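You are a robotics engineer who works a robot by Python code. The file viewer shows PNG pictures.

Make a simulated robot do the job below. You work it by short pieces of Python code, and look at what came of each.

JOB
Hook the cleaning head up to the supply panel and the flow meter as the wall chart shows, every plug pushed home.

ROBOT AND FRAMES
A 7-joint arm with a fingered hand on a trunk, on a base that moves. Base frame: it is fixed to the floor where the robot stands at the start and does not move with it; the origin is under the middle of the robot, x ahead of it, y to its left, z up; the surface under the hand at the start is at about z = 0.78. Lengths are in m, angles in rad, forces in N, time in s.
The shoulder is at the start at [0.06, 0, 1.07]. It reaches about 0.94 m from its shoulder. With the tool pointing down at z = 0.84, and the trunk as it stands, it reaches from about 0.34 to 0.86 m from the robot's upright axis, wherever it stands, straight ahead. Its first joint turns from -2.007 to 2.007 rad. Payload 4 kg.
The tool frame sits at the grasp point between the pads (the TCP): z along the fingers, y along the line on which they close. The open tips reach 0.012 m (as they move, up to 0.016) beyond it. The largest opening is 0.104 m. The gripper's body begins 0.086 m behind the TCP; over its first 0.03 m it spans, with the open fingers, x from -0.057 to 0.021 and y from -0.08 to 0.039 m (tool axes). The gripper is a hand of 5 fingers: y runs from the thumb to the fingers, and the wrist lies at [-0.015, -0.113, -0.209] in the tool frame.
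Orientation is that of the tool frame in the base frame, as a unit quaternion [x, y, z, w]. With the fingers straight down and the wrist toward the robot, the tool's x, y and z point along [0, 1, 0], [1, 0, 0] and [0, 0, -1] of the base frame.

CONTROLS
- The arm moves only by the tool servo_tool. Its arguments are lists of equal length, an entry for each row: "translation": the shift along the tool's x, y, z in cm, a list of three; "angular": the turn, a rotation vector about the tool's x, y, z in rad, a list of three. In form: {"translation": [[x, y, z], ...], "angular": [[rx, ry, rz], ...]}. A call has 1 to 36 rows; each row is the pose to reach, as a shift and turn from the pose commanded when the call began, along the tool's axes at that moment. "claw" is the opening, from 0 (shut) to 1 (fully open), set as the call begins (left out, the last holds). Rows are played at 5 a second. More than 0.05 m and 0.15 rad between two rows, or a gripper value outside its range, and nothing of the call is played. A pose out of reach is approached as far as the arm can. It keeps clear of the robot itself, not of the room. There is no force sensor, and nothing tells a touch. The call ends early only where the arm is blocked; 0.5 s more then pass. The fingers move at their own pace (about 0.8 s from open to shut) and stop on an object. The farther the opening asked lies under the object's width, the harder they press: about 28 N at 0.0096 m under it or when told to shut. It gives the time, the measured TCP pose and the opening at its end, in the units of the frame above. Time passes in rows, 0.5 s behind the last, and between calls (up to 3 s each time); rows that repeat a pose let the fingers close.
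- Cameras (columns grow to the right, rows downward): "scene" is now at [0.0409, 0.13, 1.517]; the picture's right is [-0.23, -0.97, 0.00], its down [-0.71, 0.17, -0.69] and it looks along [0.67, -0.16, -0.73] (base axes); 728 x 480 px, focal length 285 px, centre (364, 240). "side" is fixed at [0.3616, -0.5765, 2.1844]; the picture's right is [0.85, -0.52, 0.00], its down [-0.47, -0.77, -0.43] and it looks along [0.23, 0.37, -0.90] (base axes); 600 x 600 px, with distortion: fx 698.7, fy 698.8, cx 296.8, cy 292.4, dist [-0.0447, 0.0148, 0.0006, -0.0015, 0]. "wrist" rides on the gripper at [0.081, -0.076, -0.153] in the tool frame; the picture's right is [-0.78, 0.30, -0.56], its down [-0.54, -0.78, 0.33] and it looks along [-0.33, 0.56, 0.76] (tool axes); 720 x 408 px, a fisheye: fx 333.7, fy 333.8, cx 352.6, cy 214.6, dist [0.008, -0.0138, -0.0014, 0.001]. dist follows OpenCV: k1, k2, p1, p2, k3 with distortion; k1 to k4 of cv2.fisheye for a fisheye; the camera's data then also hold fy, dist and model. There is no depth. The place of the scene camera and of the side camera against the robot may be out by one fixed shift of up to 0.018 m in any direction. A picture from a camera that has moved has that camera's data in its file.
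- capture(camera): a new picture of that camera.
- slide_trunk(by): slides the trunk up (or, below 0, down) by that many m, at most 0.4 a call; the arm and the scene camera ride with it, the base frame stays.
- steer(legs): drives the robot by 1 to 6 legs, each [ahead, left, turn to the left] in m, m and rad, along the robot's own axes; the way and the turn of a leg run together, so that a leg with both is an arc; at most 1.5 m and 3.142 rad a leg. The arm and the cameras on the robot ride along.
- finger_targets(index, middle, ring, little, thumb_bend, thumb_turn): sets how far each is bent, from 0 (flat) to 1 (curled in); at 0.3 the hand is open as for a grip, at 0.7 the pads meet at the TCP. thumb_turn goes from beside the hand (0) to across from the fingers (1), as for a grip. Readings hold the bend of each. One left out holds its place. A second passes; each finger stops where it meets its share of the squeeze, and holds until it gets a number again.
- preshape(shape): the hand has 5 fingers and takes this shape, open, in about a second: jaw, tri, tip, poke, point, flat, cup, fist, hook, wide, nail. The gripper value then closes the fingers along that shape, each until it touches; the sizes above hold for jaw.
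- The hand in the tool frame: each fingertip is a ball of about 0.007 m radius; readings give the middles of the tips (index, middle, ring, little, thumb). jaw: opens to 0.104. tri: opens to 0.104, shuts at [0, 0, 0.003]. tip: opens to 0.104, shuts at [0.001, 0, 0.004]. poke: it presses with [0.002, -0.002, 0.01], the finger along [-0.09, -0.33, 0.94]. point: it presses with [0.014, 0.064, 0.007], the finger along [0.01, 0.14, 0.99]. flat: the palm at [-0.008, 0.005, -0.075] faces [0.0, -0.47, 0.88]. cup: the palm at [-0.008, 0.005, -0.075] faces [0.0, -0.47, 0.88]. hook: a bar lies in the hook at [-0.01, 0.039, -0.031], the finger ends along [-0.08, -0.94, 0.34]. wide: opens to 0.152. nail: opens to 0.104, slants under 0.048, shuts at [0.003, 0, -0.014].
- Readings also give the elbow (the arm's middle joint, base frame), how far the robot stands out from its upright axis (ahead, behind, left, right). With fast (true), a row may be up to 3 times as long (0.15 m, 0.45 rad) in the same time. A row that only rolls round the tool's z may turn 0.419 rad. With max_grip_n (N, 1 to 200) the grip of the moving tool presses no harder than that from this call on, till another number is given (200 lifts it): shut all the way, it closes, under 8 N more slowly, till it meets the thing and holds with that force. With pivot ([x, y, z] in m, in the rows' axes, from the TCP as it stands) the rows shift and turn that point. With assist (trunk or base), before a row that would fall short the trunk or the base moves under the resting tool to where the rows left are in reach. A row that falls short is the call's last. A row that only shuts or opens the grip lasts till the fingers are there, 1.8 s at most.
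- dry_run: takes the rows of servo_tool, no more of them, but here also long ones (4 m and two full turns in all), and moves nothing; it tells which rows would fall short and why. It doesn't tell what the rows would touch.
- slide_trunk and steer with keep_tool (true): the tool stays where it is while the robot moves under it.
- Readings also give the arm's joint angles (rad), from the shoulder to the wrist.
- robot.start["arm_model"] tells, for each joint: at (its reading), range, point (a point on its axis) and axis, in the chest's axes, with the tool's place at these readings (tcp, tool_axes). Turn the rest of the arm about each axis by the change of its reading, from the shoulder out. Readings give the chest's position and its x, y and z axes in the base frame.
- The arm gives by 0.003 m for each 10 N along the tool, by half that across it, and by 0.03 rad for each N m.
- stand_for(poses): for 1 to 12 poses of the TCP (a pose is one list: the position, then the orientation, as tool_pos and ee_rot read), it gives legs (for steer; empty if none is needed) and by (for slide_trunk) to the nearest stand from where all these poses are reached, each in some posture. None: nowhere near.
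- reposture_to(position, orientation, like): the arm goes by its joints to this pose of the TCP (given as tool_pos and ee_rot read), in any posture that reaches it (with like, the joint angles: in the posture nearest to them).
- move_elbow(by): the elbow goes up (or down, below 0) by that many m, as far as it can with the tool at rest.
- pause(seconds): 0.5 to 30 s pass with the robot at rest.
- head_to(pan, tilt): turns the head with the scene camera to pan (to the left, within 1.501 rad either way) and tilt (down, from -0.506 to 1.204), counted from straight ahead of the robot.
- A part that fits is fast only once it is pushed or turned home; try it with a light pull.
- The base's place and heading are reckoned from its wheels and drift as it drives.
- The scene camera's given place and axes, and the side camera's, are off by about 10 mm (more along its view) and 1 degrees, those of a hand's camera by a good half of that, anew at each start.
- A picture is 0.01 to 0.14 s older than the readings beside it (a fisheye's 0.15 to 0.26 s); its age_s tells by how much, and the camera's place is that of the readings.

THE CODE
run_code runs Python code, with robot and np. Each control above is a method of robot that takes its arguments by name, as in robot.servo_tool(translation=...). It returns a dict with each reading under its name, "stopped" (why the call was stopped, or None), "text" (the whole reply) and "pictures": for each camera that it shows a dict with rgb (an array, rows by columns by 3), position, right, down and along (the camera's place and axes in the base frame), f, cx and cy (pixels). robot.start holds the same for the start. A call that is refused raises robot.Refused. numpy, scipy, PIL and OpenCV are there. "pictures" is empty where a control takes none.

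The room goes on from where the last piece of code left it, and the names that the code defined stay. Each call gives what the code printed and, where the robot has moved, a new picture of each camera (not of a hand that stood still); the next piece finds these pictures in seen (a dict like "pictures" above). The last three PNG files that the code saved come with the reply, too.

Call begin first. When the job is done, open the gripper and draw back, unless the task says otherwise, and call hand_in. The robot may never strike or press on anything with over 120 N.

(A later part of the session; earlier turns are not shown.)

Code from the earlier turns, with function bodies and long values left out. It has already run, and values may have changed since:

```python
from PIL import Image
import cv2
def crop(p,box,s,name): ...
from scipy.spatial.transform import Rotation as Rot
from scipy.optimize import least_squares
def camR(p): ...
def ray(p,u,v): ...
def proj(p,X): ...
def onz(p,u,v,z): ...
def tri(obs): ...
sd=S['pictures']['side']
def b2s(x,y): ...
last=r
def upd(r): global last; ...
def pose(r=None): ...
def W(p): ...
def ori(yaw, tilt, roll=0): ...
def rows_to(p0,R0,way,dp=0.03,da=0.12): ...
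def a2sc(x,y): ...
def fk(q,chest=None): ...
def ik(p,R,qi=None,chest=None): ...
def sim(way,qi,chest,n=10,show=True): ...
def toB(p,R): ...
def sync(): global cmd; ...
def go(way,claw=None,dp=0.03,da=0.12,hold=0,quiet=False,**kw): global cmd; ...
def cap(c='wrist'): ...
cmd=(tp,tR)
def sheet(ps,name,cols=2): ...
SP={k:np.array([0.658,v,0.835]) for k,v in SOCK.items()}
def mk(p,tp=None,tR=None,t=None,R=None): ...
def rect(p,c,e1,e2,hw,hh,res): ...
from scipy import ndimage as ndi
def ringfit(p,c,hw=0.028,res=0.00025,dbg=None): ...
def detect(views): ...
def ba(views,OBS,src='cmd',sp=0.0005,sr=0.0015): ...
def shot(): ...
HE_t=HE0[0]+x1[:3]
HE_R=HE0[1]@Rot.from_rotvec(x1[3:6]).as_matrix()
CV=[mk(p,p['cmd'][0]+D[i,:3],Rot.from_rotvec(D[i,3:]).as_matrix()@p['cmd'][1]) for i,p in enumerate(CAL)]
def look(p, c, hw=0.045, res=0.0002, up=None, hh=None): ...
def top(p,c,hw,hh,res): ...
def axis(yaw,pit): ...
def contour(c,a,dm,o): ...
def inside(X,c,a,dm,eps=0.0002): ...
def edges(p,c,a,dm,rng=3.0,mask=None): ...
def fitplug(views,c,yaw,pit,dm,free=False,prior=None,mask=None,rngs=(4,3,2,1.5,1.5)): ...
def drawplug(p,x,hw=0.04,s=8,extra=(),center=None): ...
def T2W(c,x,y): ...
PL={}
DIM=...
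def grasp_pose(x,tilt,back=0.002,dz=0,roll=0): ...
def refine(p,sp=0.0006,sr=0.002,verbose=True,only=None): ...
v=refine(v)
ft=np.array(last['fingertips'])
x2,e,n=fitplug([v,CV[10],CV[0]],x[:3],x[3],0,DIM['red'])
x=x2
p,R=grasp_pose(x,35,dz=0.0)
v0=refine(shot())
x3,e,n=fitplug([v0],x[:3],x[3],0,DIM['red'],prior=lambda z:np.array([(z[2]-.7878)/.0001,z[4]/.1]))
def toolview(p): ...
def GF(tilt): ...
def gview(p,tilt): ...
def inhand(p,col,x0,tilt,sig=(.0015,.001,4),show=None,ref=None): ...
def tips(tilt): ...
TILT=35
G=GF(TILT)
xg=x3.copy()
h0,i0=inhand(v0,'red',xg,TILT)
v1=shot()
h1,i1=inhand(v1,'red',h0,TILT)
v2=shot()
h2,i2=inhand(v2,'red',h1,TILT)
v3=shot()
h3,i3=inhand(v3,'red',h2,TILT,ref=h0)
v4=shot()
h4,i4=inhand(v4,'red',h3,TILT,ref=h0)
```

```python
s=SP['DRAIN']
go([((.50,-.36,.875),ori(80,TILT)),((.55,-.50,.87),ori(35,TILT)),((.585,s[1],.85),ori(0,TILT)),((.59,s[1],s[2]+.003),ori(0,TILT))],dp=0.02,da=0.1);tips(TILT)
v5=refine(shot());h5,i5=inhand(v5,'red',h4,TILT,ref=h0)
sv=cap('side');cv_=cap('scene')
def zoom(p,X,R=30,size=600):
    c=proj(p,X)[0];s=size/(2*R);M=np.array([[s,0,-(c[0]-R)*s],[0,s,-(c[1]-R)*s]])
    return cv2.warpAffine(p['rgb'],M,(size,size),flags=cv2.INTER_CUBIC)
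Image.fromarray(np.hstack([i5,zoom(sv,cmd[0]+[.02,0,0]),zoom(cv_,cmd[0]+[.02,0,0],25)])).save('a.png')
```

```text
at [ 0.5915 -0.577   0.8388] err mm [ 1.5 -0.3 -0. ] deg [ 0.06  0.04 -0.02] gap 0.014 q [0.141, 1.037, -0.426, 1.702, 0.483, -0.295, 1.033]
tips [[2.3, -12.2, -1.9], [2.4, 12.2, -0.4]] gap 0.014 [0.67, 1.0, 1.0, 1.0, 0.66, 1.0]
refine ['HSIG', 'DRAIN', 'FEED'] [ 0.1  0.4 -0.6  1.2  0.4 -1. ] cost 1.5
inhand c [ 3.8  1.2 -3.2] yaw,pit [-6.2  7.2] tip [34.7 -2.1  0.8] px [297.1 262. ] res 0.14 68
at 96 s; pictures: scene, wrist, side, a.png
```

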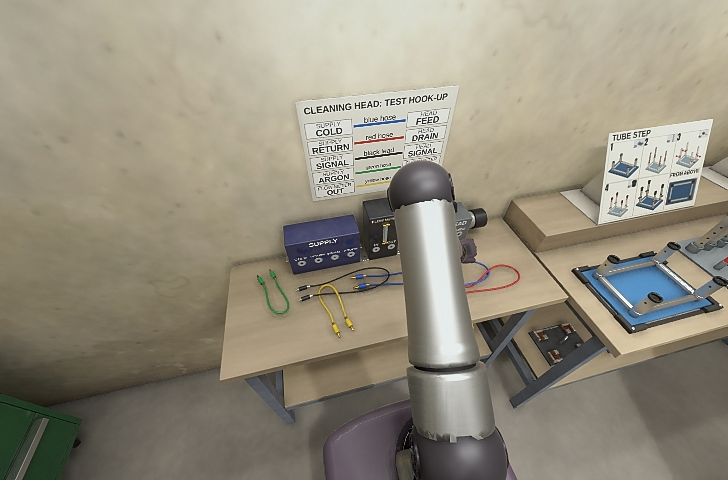

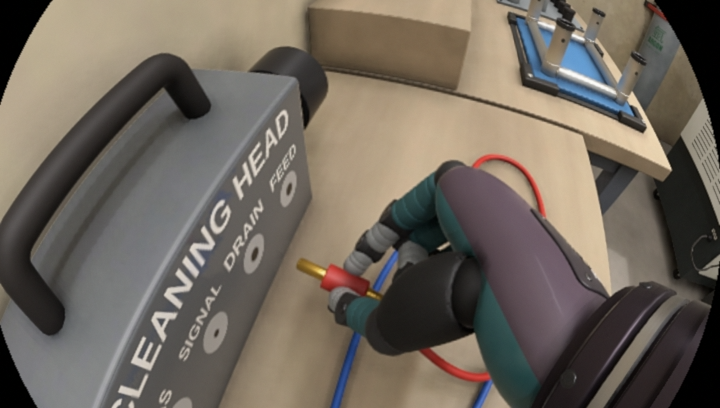

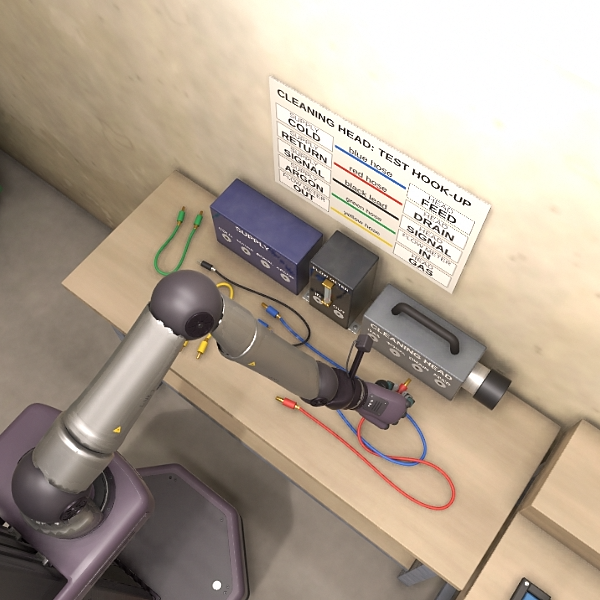

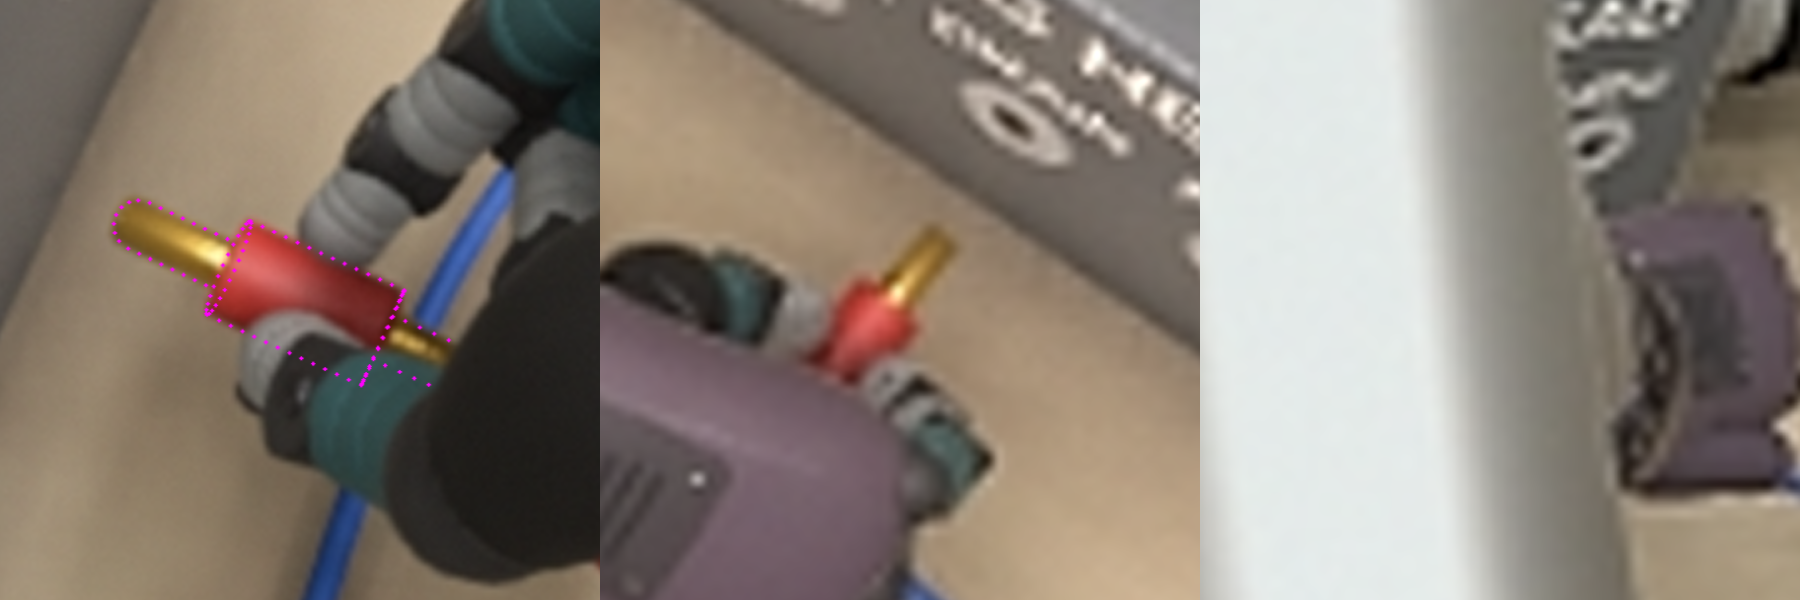

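```python
SD0=W(sd);sx=np.zeros(6)
def mks(p,x=None):
    x=sx if x is None else x
    q=dict(p);q['position']=SD0['position']+x[:3];M=Rot.from_rotvec(x[3:]).as_matrix()@camR(SD0);u,_,vt=np.linalg.svd(M);M=u@vt;q['right'],q['down'],q['along']=M.T;return q
def ringfit2(p,c,res=0.0004):
    # template fit (for coarse cameras)
    im=rect(p,c,(0,-1,0),(0,0,-1),0.04,0.04,res);g=im.astype(np.float32).min(2);n=g.shape[0]
    k=int(0.0165/res);ky,kx=np.mgrid[-k:k+1,-k:k+1]*res;rr=np.hypot(kx,ky)
    T=ndi.gaussian_filter(((rr>0.004)&(rr<0.013)).astype(np.float32),(0.0022/res,0.001/res))
    m=cv2.matchTemplate(g,T,cv2.TM_CCOEFF_NORMED);_,sc_,_,(x,y)=cv2.minMaxLoc(m)
    if not(0<x<m.shape[1]-1 and 0<y<m.shape[0]-1): return np.array(c),0
    dx=.5*(m[y,x-1]-m[y,x+1])/(m[y,x-1]-2*m[y,x]+m[y,x+1]);dy=.5*(m[y-1,x]-m[y+1,x])/(m[y-1,x]-2*m[y,x]+m[y+1,x])
    return np.array(c)+[0,-(x+dx+k-(n-1)/2)*res,-(y+dy+k-(n-1)/2)*res],sc_
colof={'b':'blue','r':'red','k':'black','g':'green','y':'yellow'}
for k in PL: PL[k][5:]=DIM[colof[k[0]]]
PL['r1']=np.r_[0.4493,-0.2599,.7878,108.3,0,DIM['red']]
bodyonly=lambda P,tag,uv:np.isin(tag,['bs','bf','br'])
for it in range(4):
    q=mks(SD0);O=[]
    for k,c in SP.items():
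        X,s_=ringfit2(q,c)
        if s_>0.6 and k!='IN': O.append((k,proj(q,X)[0]))
    E={k:edges(q,x[:3],axis(x[3],x[4]),x[5:],1.5,bodyonly) for k,x in PL.items()} if it>0 else {}
    def f(z):
        qq=mks(SD0,z);e=[(proj(qq,SP[k])[0]-uv)/0.1 for k,uv in O]
        for k,(i,t,n) in E.items():
            x=PL[k];P=contour(x[:3],axis(x[3],x[4]),x[5:],q['position'])[0][i];e.append(((proj(qq,P)-t)*n).sum(1)/0.6)
        return np.concatenate(e+[z[:3]/0.02,z[3:]/0.02])
    s=least_squares(f,sx,x_scale=0.001,loss='soft_l1');sx=s.x
    print(sx,len(O),(s.fun[:2*len(O)]*.1).round(2))
q=mks(SD0)
for k,x in PL.items():
    y,e,n=fitplug([q],x[:3],x[3],x[4],x[5:],prior=lambda z:np.array([(z[2]-x[2])/.0001,(z[4]-x[4])/.1]),mask=bodyonly,rngs=(1.5,1.2,1));print(k,((y-x)[:3]*1000).round(1),(y-x)[3].round(1),round(e,2))
```

```text
[ 0.0006 -0.0084 -0.0044  0.005   0.0011 -0.0005] 9 [-0.06 -0.07  0.02 -0.01  0.08  0.04  0.04  0.05 -0.07  0.01 -0.01 -0.01 -0.05 -0.01  0.01  0.01  0.04 -0.02]
[-0.0062 -0.0089 -0.0058  0.0048 -0.0037  0.0004] 9 [ 0.15 -0.14  0.21 -0.07  0.24 -0.02  0.18 -0.01 -0.   -0.03  0.01 -0.04 -0.07 -0.03 -0.04 -0.01 -0.05 -0.03]
[-0.0058 -0.009  -0.0055  0.0048 -0.0034  0.0006] 9 [ 0.19 -0.15  0.25 -0.09  0.27 -0.03  0.2  -0.02  0.   -0.03  0.01 -0.04 -0.08 -0.03 -0.05 -0.   -0.07 -0.02]
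[-0.0053 -0.0093 -0.0054  0.005  -0.0031  0.0006] 9 [ 0.2  -0.14  0.24 -0.08  0.27 -0.02  0.19 -0.01  0.   -0.03  0.01 -0.04 -0.07 -0.03 -0.05 -0.01 -0.06 -0.03]
b1 [-0.  -0.1  0. ] 0.3 0.1
b2 [ 0.1 -0.2 -0. ] 0.4 0.01
r1 [0.1 0.1 0. ] 1.0 0.02
r2 [ 0.8 -0.1  0. ] 1.6 0.11
k1 [-0.2  0.5 -0. ] -0.9 0.02
k2 [ 0.1  0.3 -0. ] 0.5 0.02
g1 [0.2 0.  0. ] 0.0 0.12
g2 [ 0.4 -0.4  0. ] -1.6 0.13
at 96 s; pictures: none, as the robot has not moved
```

```python
def g2w(v,h,tilt):
    M=v['eR']@GF(tilt).T;a=M@axis(h[3],h[4]);x=h.copy();x[:3]=v['ep']+M@h[:3];x[3]=np.degrees(np.arctan2(a[1],a[0]));x[4]=np.degrees(np.arcsin(a[2]));return x
def w2g(v,x,tilt):
    M=(v['eR']@GF(tilt).T).T;a=M@axis(x[3],x[4]);h=x.copy();h[:3]=M@(x[:3]-v['ep']);h[3]=np.degrees(np.arctan2(a[1],a[0]));h[4]=np.degrees(np.arcsin(a[2]));return h
def tipof(x): return x[:3]+axis(x[3],x[4])*(x[5]/2+x[7])
def sidecap(n=3):
    ps=[cap('side') for i in range(n)];p=ps[0];p['rgb']=np.mean([q['rgb'] for q in ps],0).round().astype(np.uint8);return mks(p)
def joint(v,sv,x0,tilt,ws=1.0,smin=0.004,zref=-0.003,sigz=0.002,rngs=(5,3,2,1.5,1.5),nmax=9):
    x=x0.copy()
    for rg in rngs:
        a=axis(x[3],x[4]);c=x[:3]
        E=[(v,1.0,edges(v,c,a,x[5:],rg,lambda P,t,uv:(t!='fs')&(P[:,0]<nmax)))]
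        if sv is not None: E.append((sv,ws,edges(sv,c,a,x[5:],max(1,rg/3),lambda P,t,uv:((P-c)@a>smin)&(P[:,0]<nmax))))
        def f(y):
            z=np.r_[y,x[5:]];e=[]
            for p,w,(i,t,n) in E:
                P=contour(z[:3],axis(z[3],z[4]),z[5:],p['position'])[0][i];e.append(w*((proj(p,P)-t)*n).sum(1))
            h=w2g(v,z,tilt);e.append([.4*(h[2]-zref)/sigz,.4*h[4]/25]);return np.concatenate(e)
        s=least_squares(f,x[:5],loss='cauchy',f_scale=0.4,x_scale=[.001]*3+[1,1]);x[:5]=s.x
    return x
def rep(v,x,tilt,sock=None):
    h=w2g(v,x,tilt);t='c(grip) %s yaw,pit(grip) %s | W yaw,pit %s'%((h[:3]*1000).round(1),h[3:5].round(1),x[3:5].round(1))
    if sock: t+=' tip-sock %s'%((tipof(x)-SP[sock])*1000).round(1)
    print(t)
sv=sidecap()
x=g2w(v5,h5,TILT);rep(v5,x,TILT,'DRAIN')
xa=joint(v5,None,x,TILT);rep(v5,xa,TILT,'DRAIN')
for ws in (0.7,1.5):
    xb=joint(v5,sv,x,TILT,ws);rep(v5,xb,TILT,'DRAIN')
Image.fromarray(np.hstack([drawplug(v5,xb),drawplug(sv,xb,hw=.05)])).save('a.png')
```

```text
c(grip) [ 3.8  1.2 -3.2] yaw,pit(grip) [-6.2  7.2] | W yaw,pit [-6.2  7.2] tip-sock [-29.4  -1.8   3.1]
c(grip) [ 3.9  1.1 -3.5] yaw,pit(grip) [-5.8  8.5] | W yaw,pit [-5.9  8.4] tip-sock [-29.3  -1.7   3.5]
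c(grip) [ 4.4  0.3 -5.2] yaw,pit(grip) [-5.3  9.2] | W yaw,pit [-5.3  9.2] tip-sock [-29.   -2.2   2.2]
c(grip) [ 4.5  0.1 -5.5] yaw,pit(grip) [-5.   9.7] | W yaw,pit [-5.   9.6] tip-sock [-28.9  -2.2   2.1]
at 96 s; pictures: a.png
```

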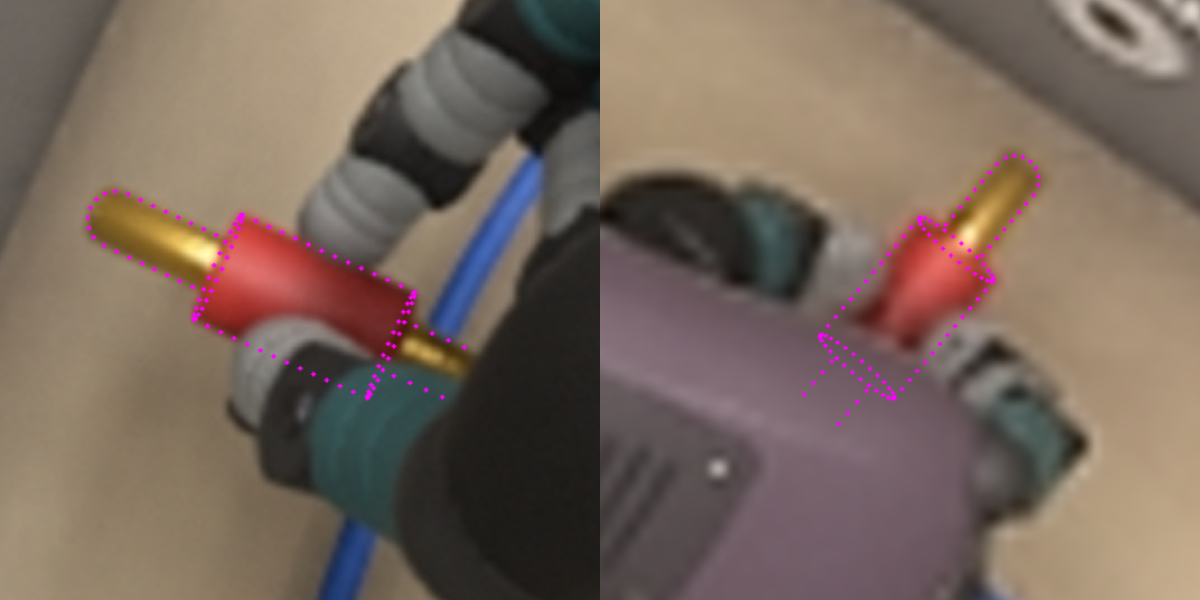

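```python
NAX=axis(-0.25,0)
def aligned(x,sock,stand,frac=1.0,off=(0,0,0)):
    a=axis(x[3],x[4]);rv=np.cross(a,NAX);rv=rv/max(np.linalg.norm(rv),1e-9)*np.arccos(np.clip(a@NAX,-1,1))*frac
    Q=Rot.from_rotvec(rv).as_matrix();t=tipof(x);tg=SP[sock]-NAX*stand+np.array(off)
    return tg+Q@(cmd[0]-t),Q@cmd[1]
HH=w2g(v5,xb,TILT)
def meas(sock,ws=1.0,side=True,show='a.png',**kw):
    global HH,V,SV,XX
    V=refine(shot());SV=sidecap() if side else None
    x=g2w(V,HH,TILT);xa=joint(V,None,x,TILT,**kw);print('wrist:',end='');rep(V,xa,TILT,sock);XX=xa
    if side:
        XX=joint(V,SV,xa,TILT,ws,**kw);print('both: ',end='');rep(V,XX,TILT,sock)
    HH=w2g(V,XX,TILT)
    ex=[]
    if sock:
        th=np.linspace(0,2*np.pi,24,endpoint=False);ring=np.stack([0*th,np.cos(th),np.sin(th)],1)
        ex=[(SP[sock]+ring*0.013,(0,255,0)),(SP[sock]-np.outer(np.arange(0,0.03,0.004),NAX),(0,255,255))]
    ims=[drawplug(V,XX,hw=.04,extra=ex,center=XX[:3]+axis(XX[3],XX[4])*.012)]
    if side: ims.append(drawplug(SV,XX,hw=.045,extra=ex,center=XX[:3]+axis(XX[3],XX[4])*.012))
    Image.fromarray(np.hstack(ims)).save(show)
    return XX
go(aligned(xb,'DRAIN',0.010),dp=0.008,da=0.05);tips(TILT)
x=meas('DRAIN')
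```

```text
at [ 0.6105 -0.5757  0.8431] err mm [1.1 1.6 0.5] deg [-0.12  0.04 -0.01] gap 0.014 q [0.052, 1.072, -0.564, 1.571, 0.494, -0.024, 0.948]
tips [[2.3, -12.2, -1.9], [1.9, 11.1, -1.0]] gap 0.014 [0.67, 1.0, 1.0, 1.0, 0.66, 1.0]
refine ['HSIG'] [ 0.4  0.9 -0.   0.1 -0.   0.2] cost 1.3
wrist:c(grip) [ 4.1  0.4 -5.1] yaw,pit(grip) [-3.6 10. ] | W yaw,pit [1.2 0.4] tip-sock [-9.9  1.6  1.3]
both: c(grip) [ 4.1  0.4 -5.1] yaw,pit(grip) [-3.6 10. ] | W yaw,pit [1.1 0.4] tip-sock [-9.9  1.6  1.3]
at 99 s; pictures: scene, wrist, side, a.png
```

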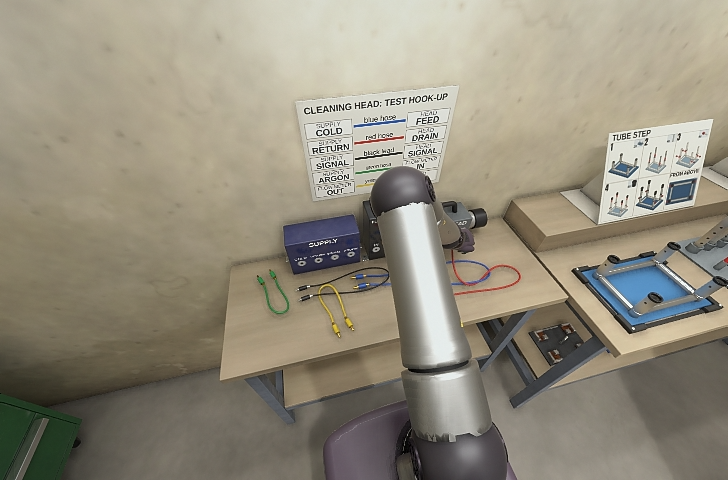

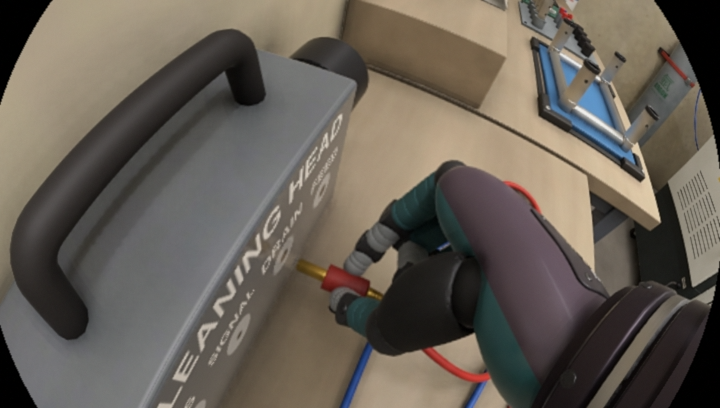

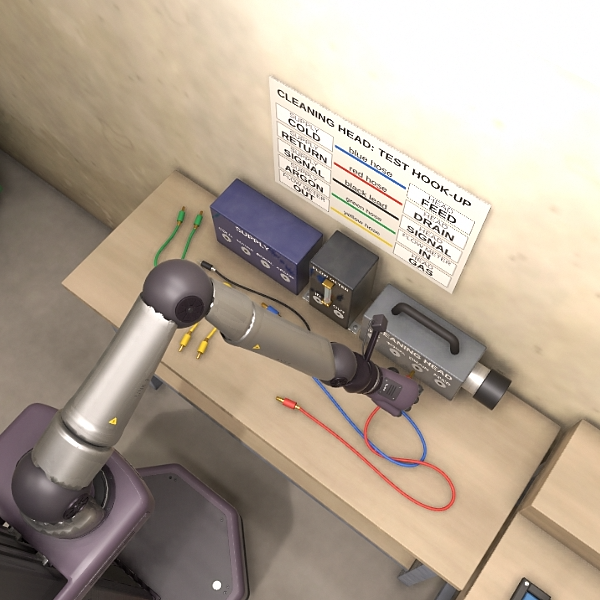

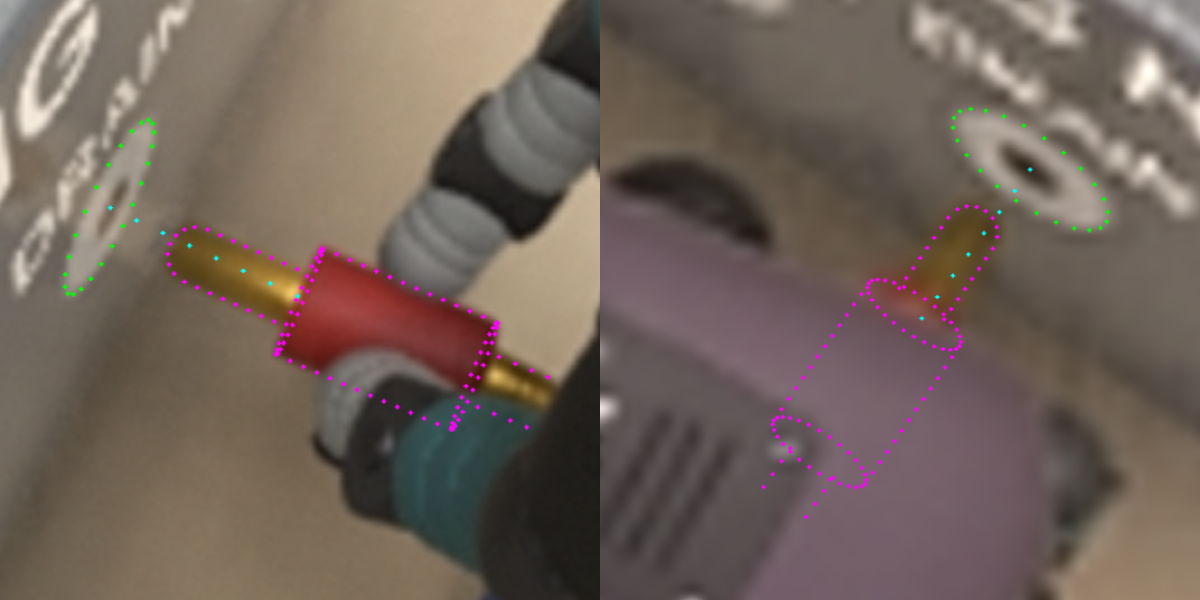

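```python
go(aligned(x,'DRAIN',0.003,frac=0),dp=0.004,da=0.05);tips(TILT)
x=meas('DRAIN',smin=0.012)
```

```text
at [ 0.6175 -0.5793  0.8419] err mm [ 1.2 -0.4  0.6] deg [-0.12  0.04 -0.01] gap 0.014 q [0.049, 1.089, -0.574, 1.545, 0.501, -0.007, 0.953]
tips [[2.3, -12.2, -1.9], [1.9, 11.1, -1.0]] gap 0.014 [0.67, 1.0, 1.0, 1.0, 0.66, 1.0]
refine [] [0. 0. 0. 0. 0. 0.] cost 0.0
wrist:c(grip) [ 3.9  0.8 -4.3] yaw,pit(grip) [-3.3 10.5] | W yaw,pit [1.4 0.9] tip-sock [-3.5 -0.3  1. ]
both: c(grip) [ 4.   0.8 -4.4] yaw,pit(grip) [-3.2 10.7] | W yaw,pit [1.5 1.1] tip-sock [-3.4 -0.3  1.1]
at 100 s; pictures: scene, wrist, side, a.png
```

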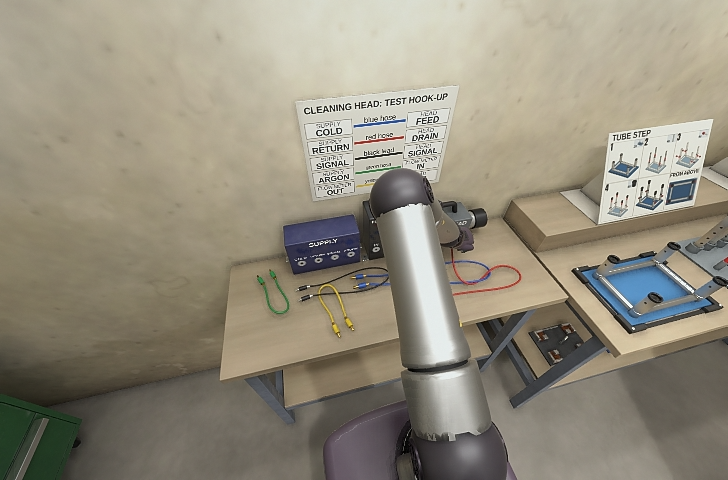

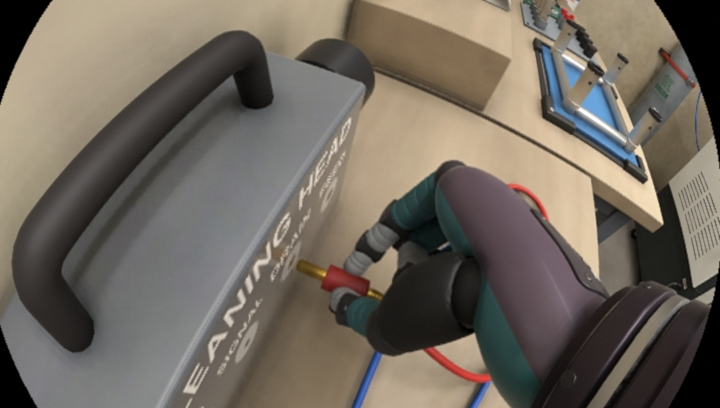

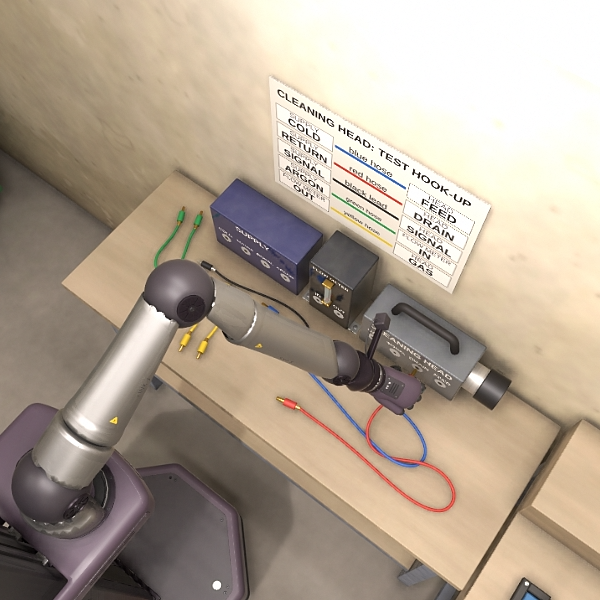

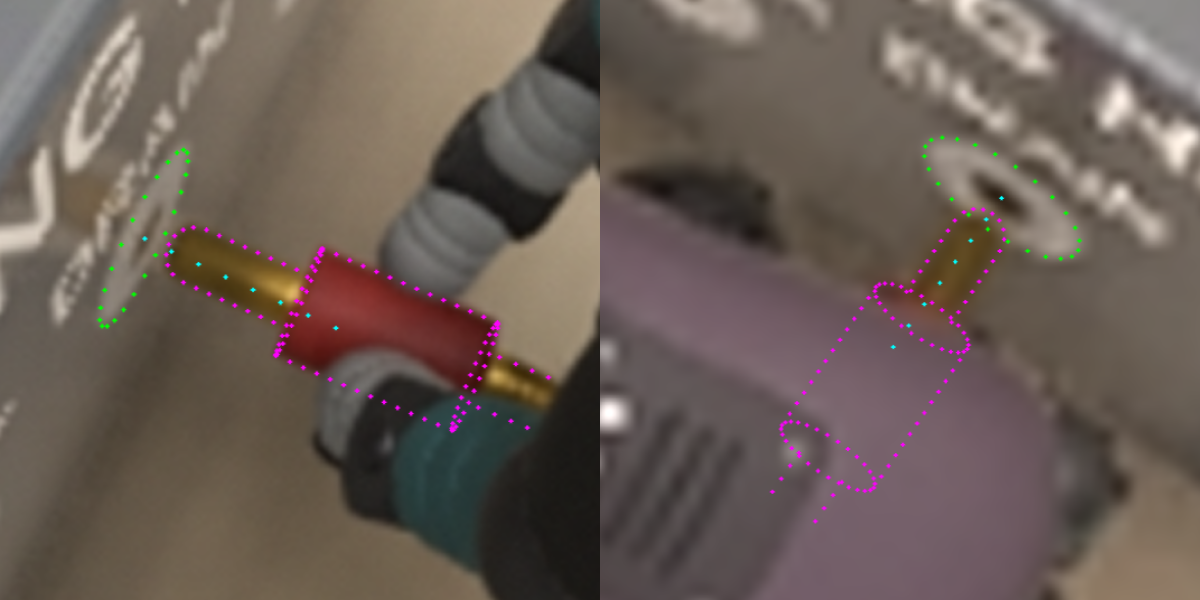

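```python
go((cmd[0]+[0,0.0004,-0.0006],None),quiet=True)
go((cmd[0]+NAX*0.008,None),dp=0.0012);tips(TILT)
x=meas('DRAIN',smin=0.012,nmax=SP['DRAIN'][0]-0.002,side=True,rngs=(3,2,1.5,1.5))
```

```text
at [ 0.6215 -0.5775  0.8408] err mm [-2.8  1.   0.1] deg [ 0.01  0.02 -0.1 ] gap 0.0134 q [0.038, 1.105, -0.59, 1.522, 0.51, 0.012, 0.96]
tips [[2.3, -12.2, -1.9], [1.5, 10.9, -2.6]] gap 0.0134 [0.67, 1.0, 1.0, 1.0, 0.66, 1.0]
refine [] [0. 0. 0. 0. 0. 0.] cost 0.0
wrist:c(grip) [ 2.2 -0.  -5.4] yaw,pit(grip) [2. 6.] | W yaw,pit [ 6.8 -3.6] tip-sock [ 2.5  2.  -2.8]
both: c(grip) [ 2.5 -0.3 -6. ] yaw,pit(grip) [3.  7.5] | W yaw,pit [ 7.7 -2.1] tip-sock [ 2.6  2.2 -2.5]
at 103 s; pictures: scene, wrist, side, a.png
```

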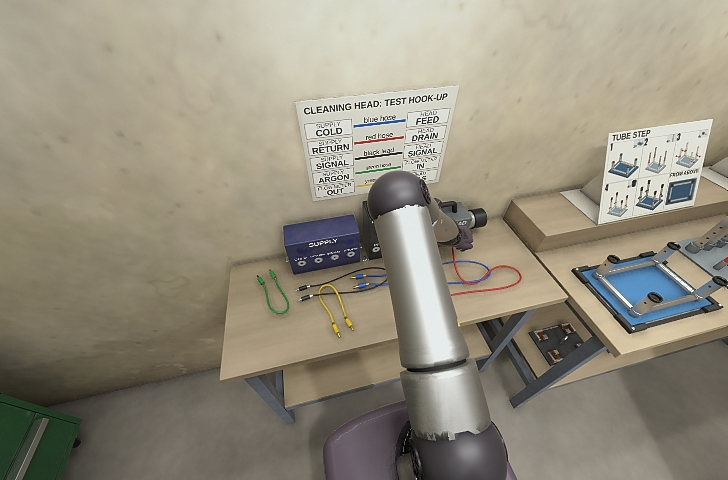

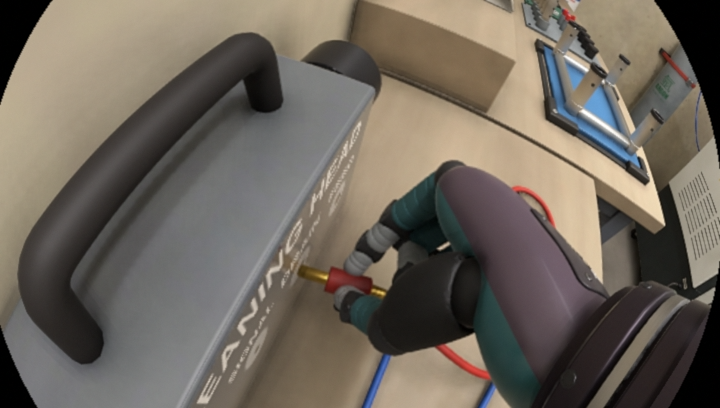

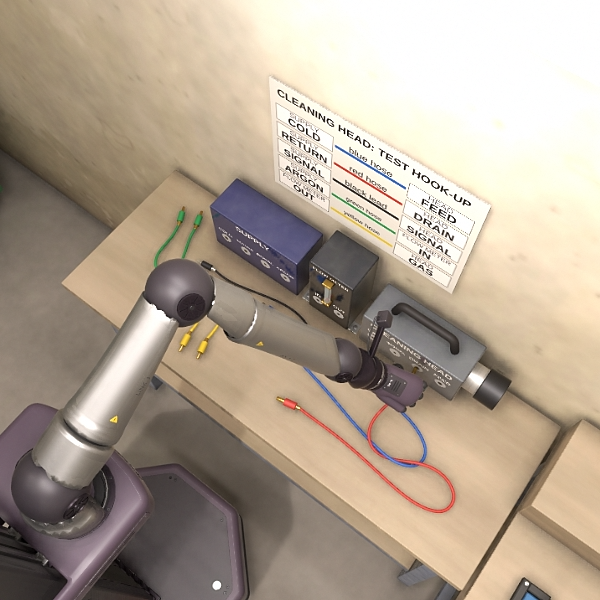

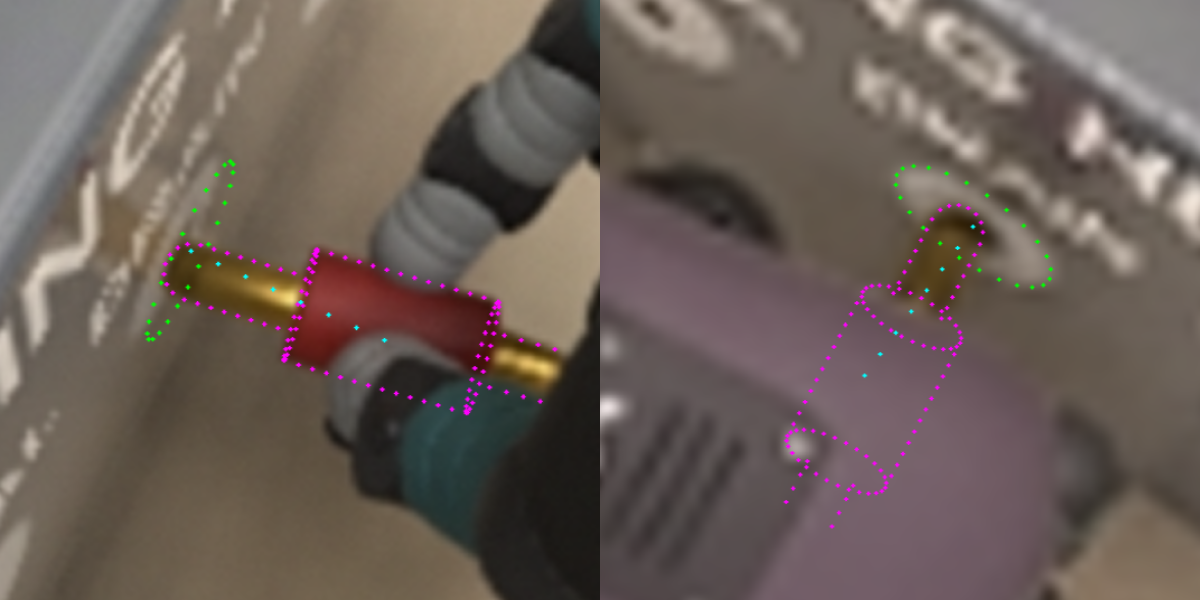

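```python
Vhit,SVhit=V,SV
go((cmd[0]-NAX*0.018,None),dp=0.003);tips(TILT)
for i in range(3):
    x=meas('DRAIN',smin=0.012)
    print([((ringfit2(SV,SP[k])[0]-SP[k])*1000).round(1)[1:] for k in ('COLD','DRAIN','FEED')])
def zoom(p,X,R=30,size=600,gain=1.0):
    c=proj(p,X)[0];s=size/(2*R);M=np.array([[s,0,-(c[0]-R)*s],[0,s,-(c[1]-R)*s]])
    return np.clip(cv2.warpAffine(p['rgb'],M,(size,size),flags=cv2.INTER_CUBIC)*gain,0,255).astype(np.uint8)
Image.fromarray(np.hstack([zoom(Vhit,SP['DRAIN'],30,gain=1.4),zoom(SVhit,SP['DRAIN'],12,gain=1.4),zoom(V,SP['DRAIN'],30,gain=1.4)])).save('b.png')
```

```text
at [ 0.6067 -0.5776  0.8417] err mm [0.4 0.7 1. ] deg [-0.13  0.15  0.1 ] gap 0.0001 q [0.065, 1.07, -0.553, 1.578, 0.492, -0.037, 0.941]
tips [[3.5, -2.9, -1.9], [-3.7, 0.9, -4.9]] gap 0.0001 [0.71, 0.96, 0.98, 0.99, 0.7, 1.0]
refine ['HSIG'] [-0.1  0.3 -0.1 -0.   0.   0.2] cost 0.2
wrist:c(grip) [ 5.4 -2.  -3.3] yaw,pit(grip) [ 3.1 15.9] | W yaw,pit [7.6 6.3] tip-sock [-12.2   1.2   4. ]
both: c(grip) [ 4.7 -2.  -3.1] yaw,pit(grip) [-16.8 -16.2] | W yaw,pit [-13.  -25.5] tip-sock [-16.1  -9.4 -12.5]
[array([ 0.8, -1.4]), array([-0.1,  0.1]), array([-0.1,  0.1])]
refine ['HSIG'] [-0.1  0.3 -0.1 -0.   0.   0.2] cost 0.2
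wrist:c(grip) [ 5.2 -2.8 -3. ] yaw,pit(grip) [-12.2   9.8] | W yaw,pit [-7.3  0.3] tip-sock [-12.   -7.7   1.2]
both: c(grip) [ 5.2 -2.9 -3.3] yaw,pit(grip) [-12.2   9.8] | W yaw,pit [-7.3  0.2] tip-sock [-12.   -7.8   0.8]
[array([ 0.7, -1.3]), array([-0.1,  0.1]), array([-0.1,  0.1])]
refine ['HSIG'] [-0.1  0.3 -0.  -0.   0.   0.2] cost 0.2
wrist:c(grip) [ 5.2 -2.8 -3. ] yaw,pit(grip) [-12.1   9.8] | W yaw,pit [-7.2  0.3] tip-sock [-12.   -7.7   1.2]
both: c(grip) [ 5.3 -2.4 -2.2] yaw,pit(grip) [-11.4  12.1] | W yaw,pit [-6.4  2.5] tip-sock [-11.8  -6.9   3.2]
[array([ 0.8, -1.3]), array([-0.1,  0.1]), array([-0.1,  0.1])]
at 107 s; pictures: scene, wrist, side, a.png, b.png
```

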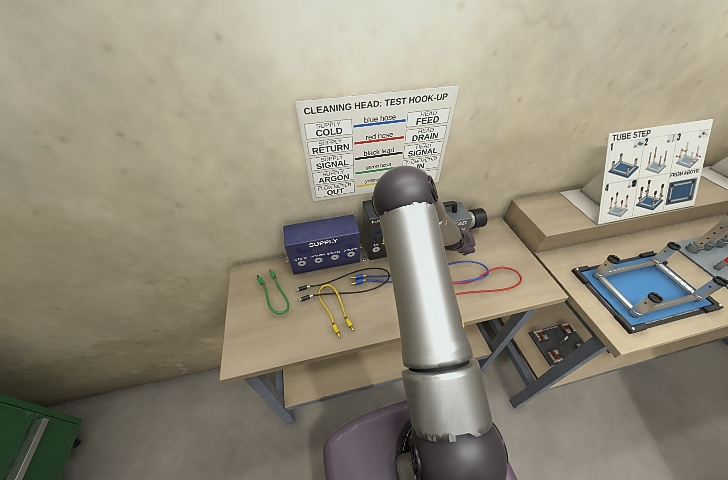

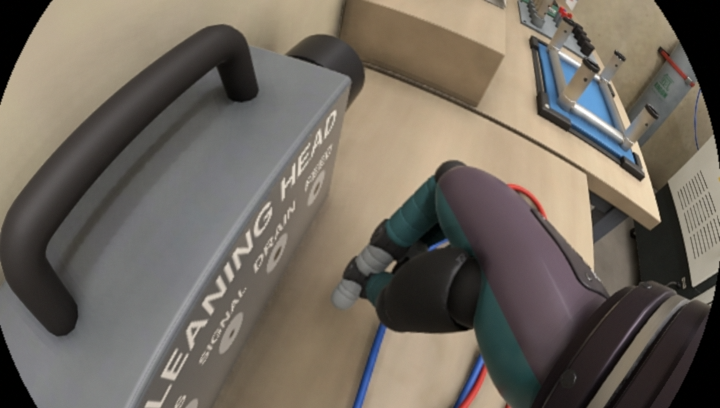

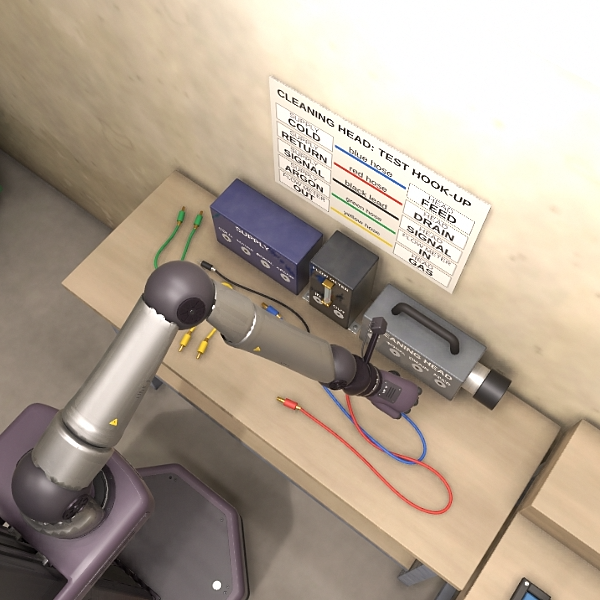

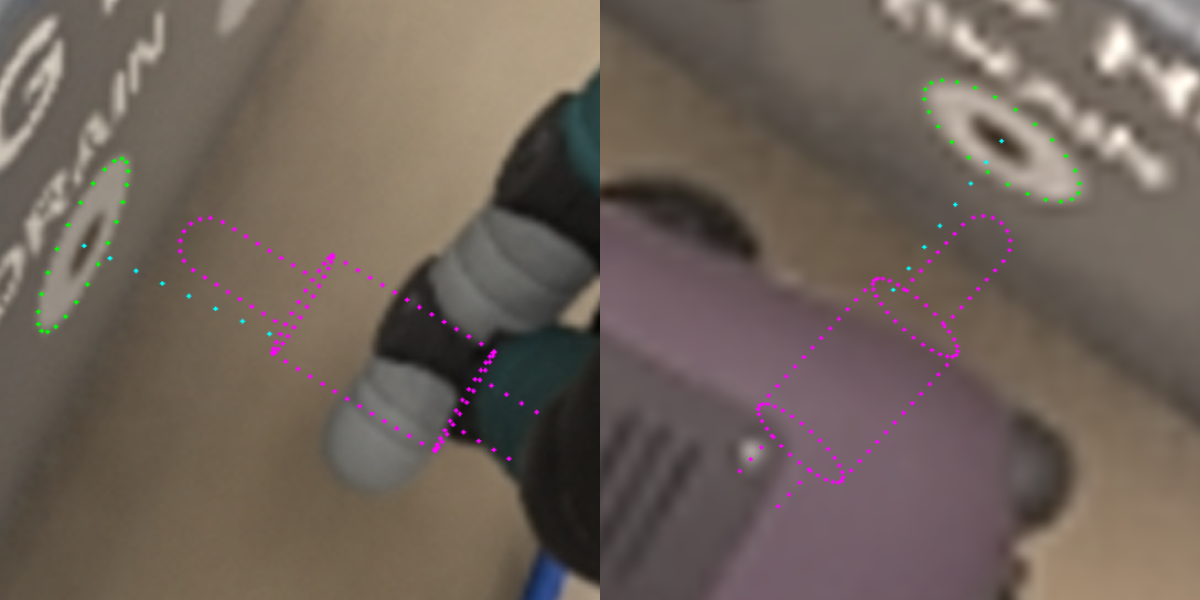

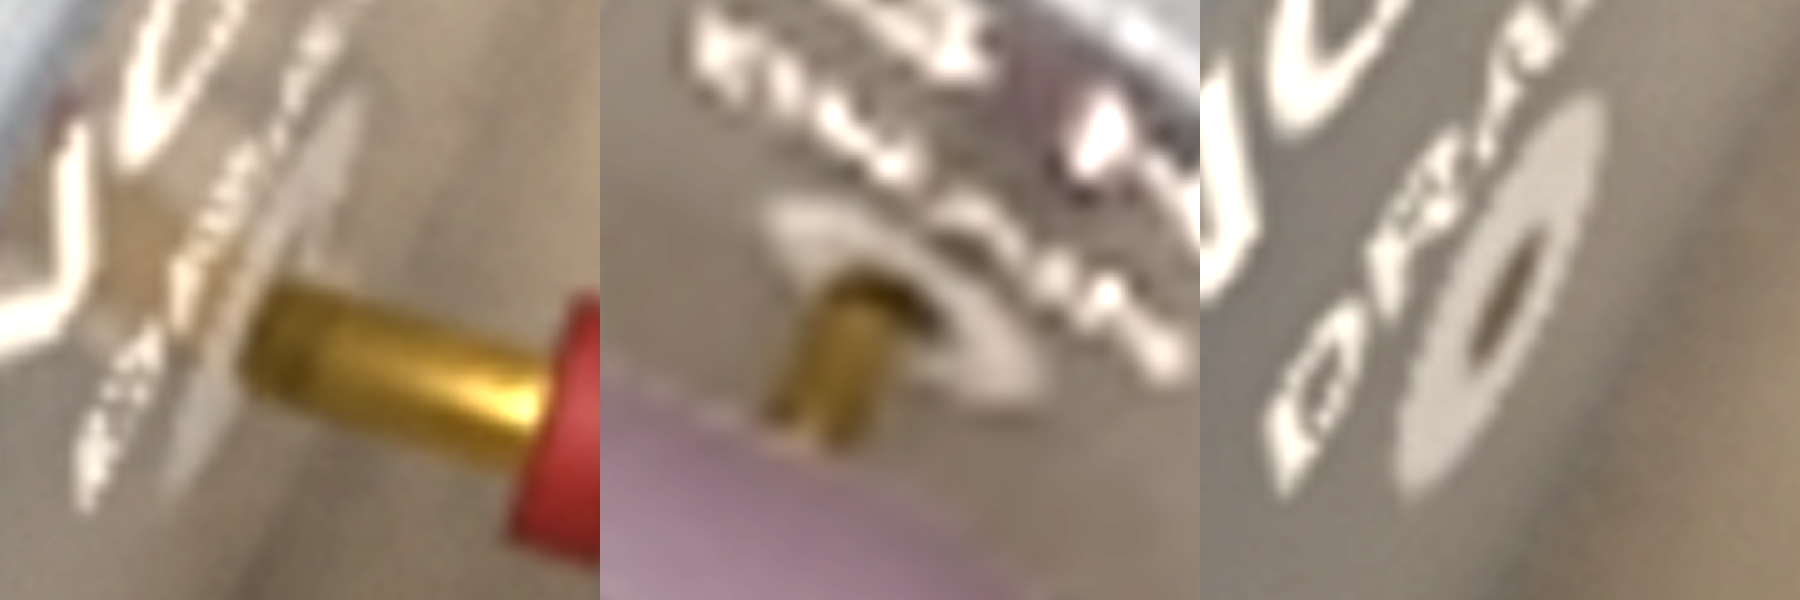

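```python
go((cmd[0]+[-0.03,0,0.04],None),claw=0.3,dp=0.015)
go([((.53,-.62,.89),ori(40,35))],dp=0.03)
v=refine(shot());sv=sidecap();tips(TILT)
Image.fromarray(top(sv,(.52,-.45,.786),.45,.2,.0006)).save('a.png')
```

```text
at [ 0.5763 -0.5777  0.8809] err mm [0.  0.7 0.2] deg [-0.13  0.15  0.1 ] gap 0.0318 q [0.079, 0.925, -0.543, 1.707, 0.447, -0.049, 0.897]
at [ 0.53   -0.6199  0.8897] err mm [ 0.   0.1 -0.3] deg [0.07 0.07 0.03] gap 0.0318 q [1.422, 1.061, 0.764, 1.677, -0.719, -0.033, 0.621]
refine ['IN', 'OUT', 'GAS', 'HSIG', 'DRAIN', 'FEED'] [-0.4  0.1 -0.1  1.6  0.4 -0.5] cost 0.9
tips [[2.1, -22.5, -3.8], [2.1, 23.7, -2.7]] gap 0.0318 [0.58, 0.93, 0.95, 0.96, 0.59, 1.0]
at 111 s; pictures: scene, wrist, side, a.png
```

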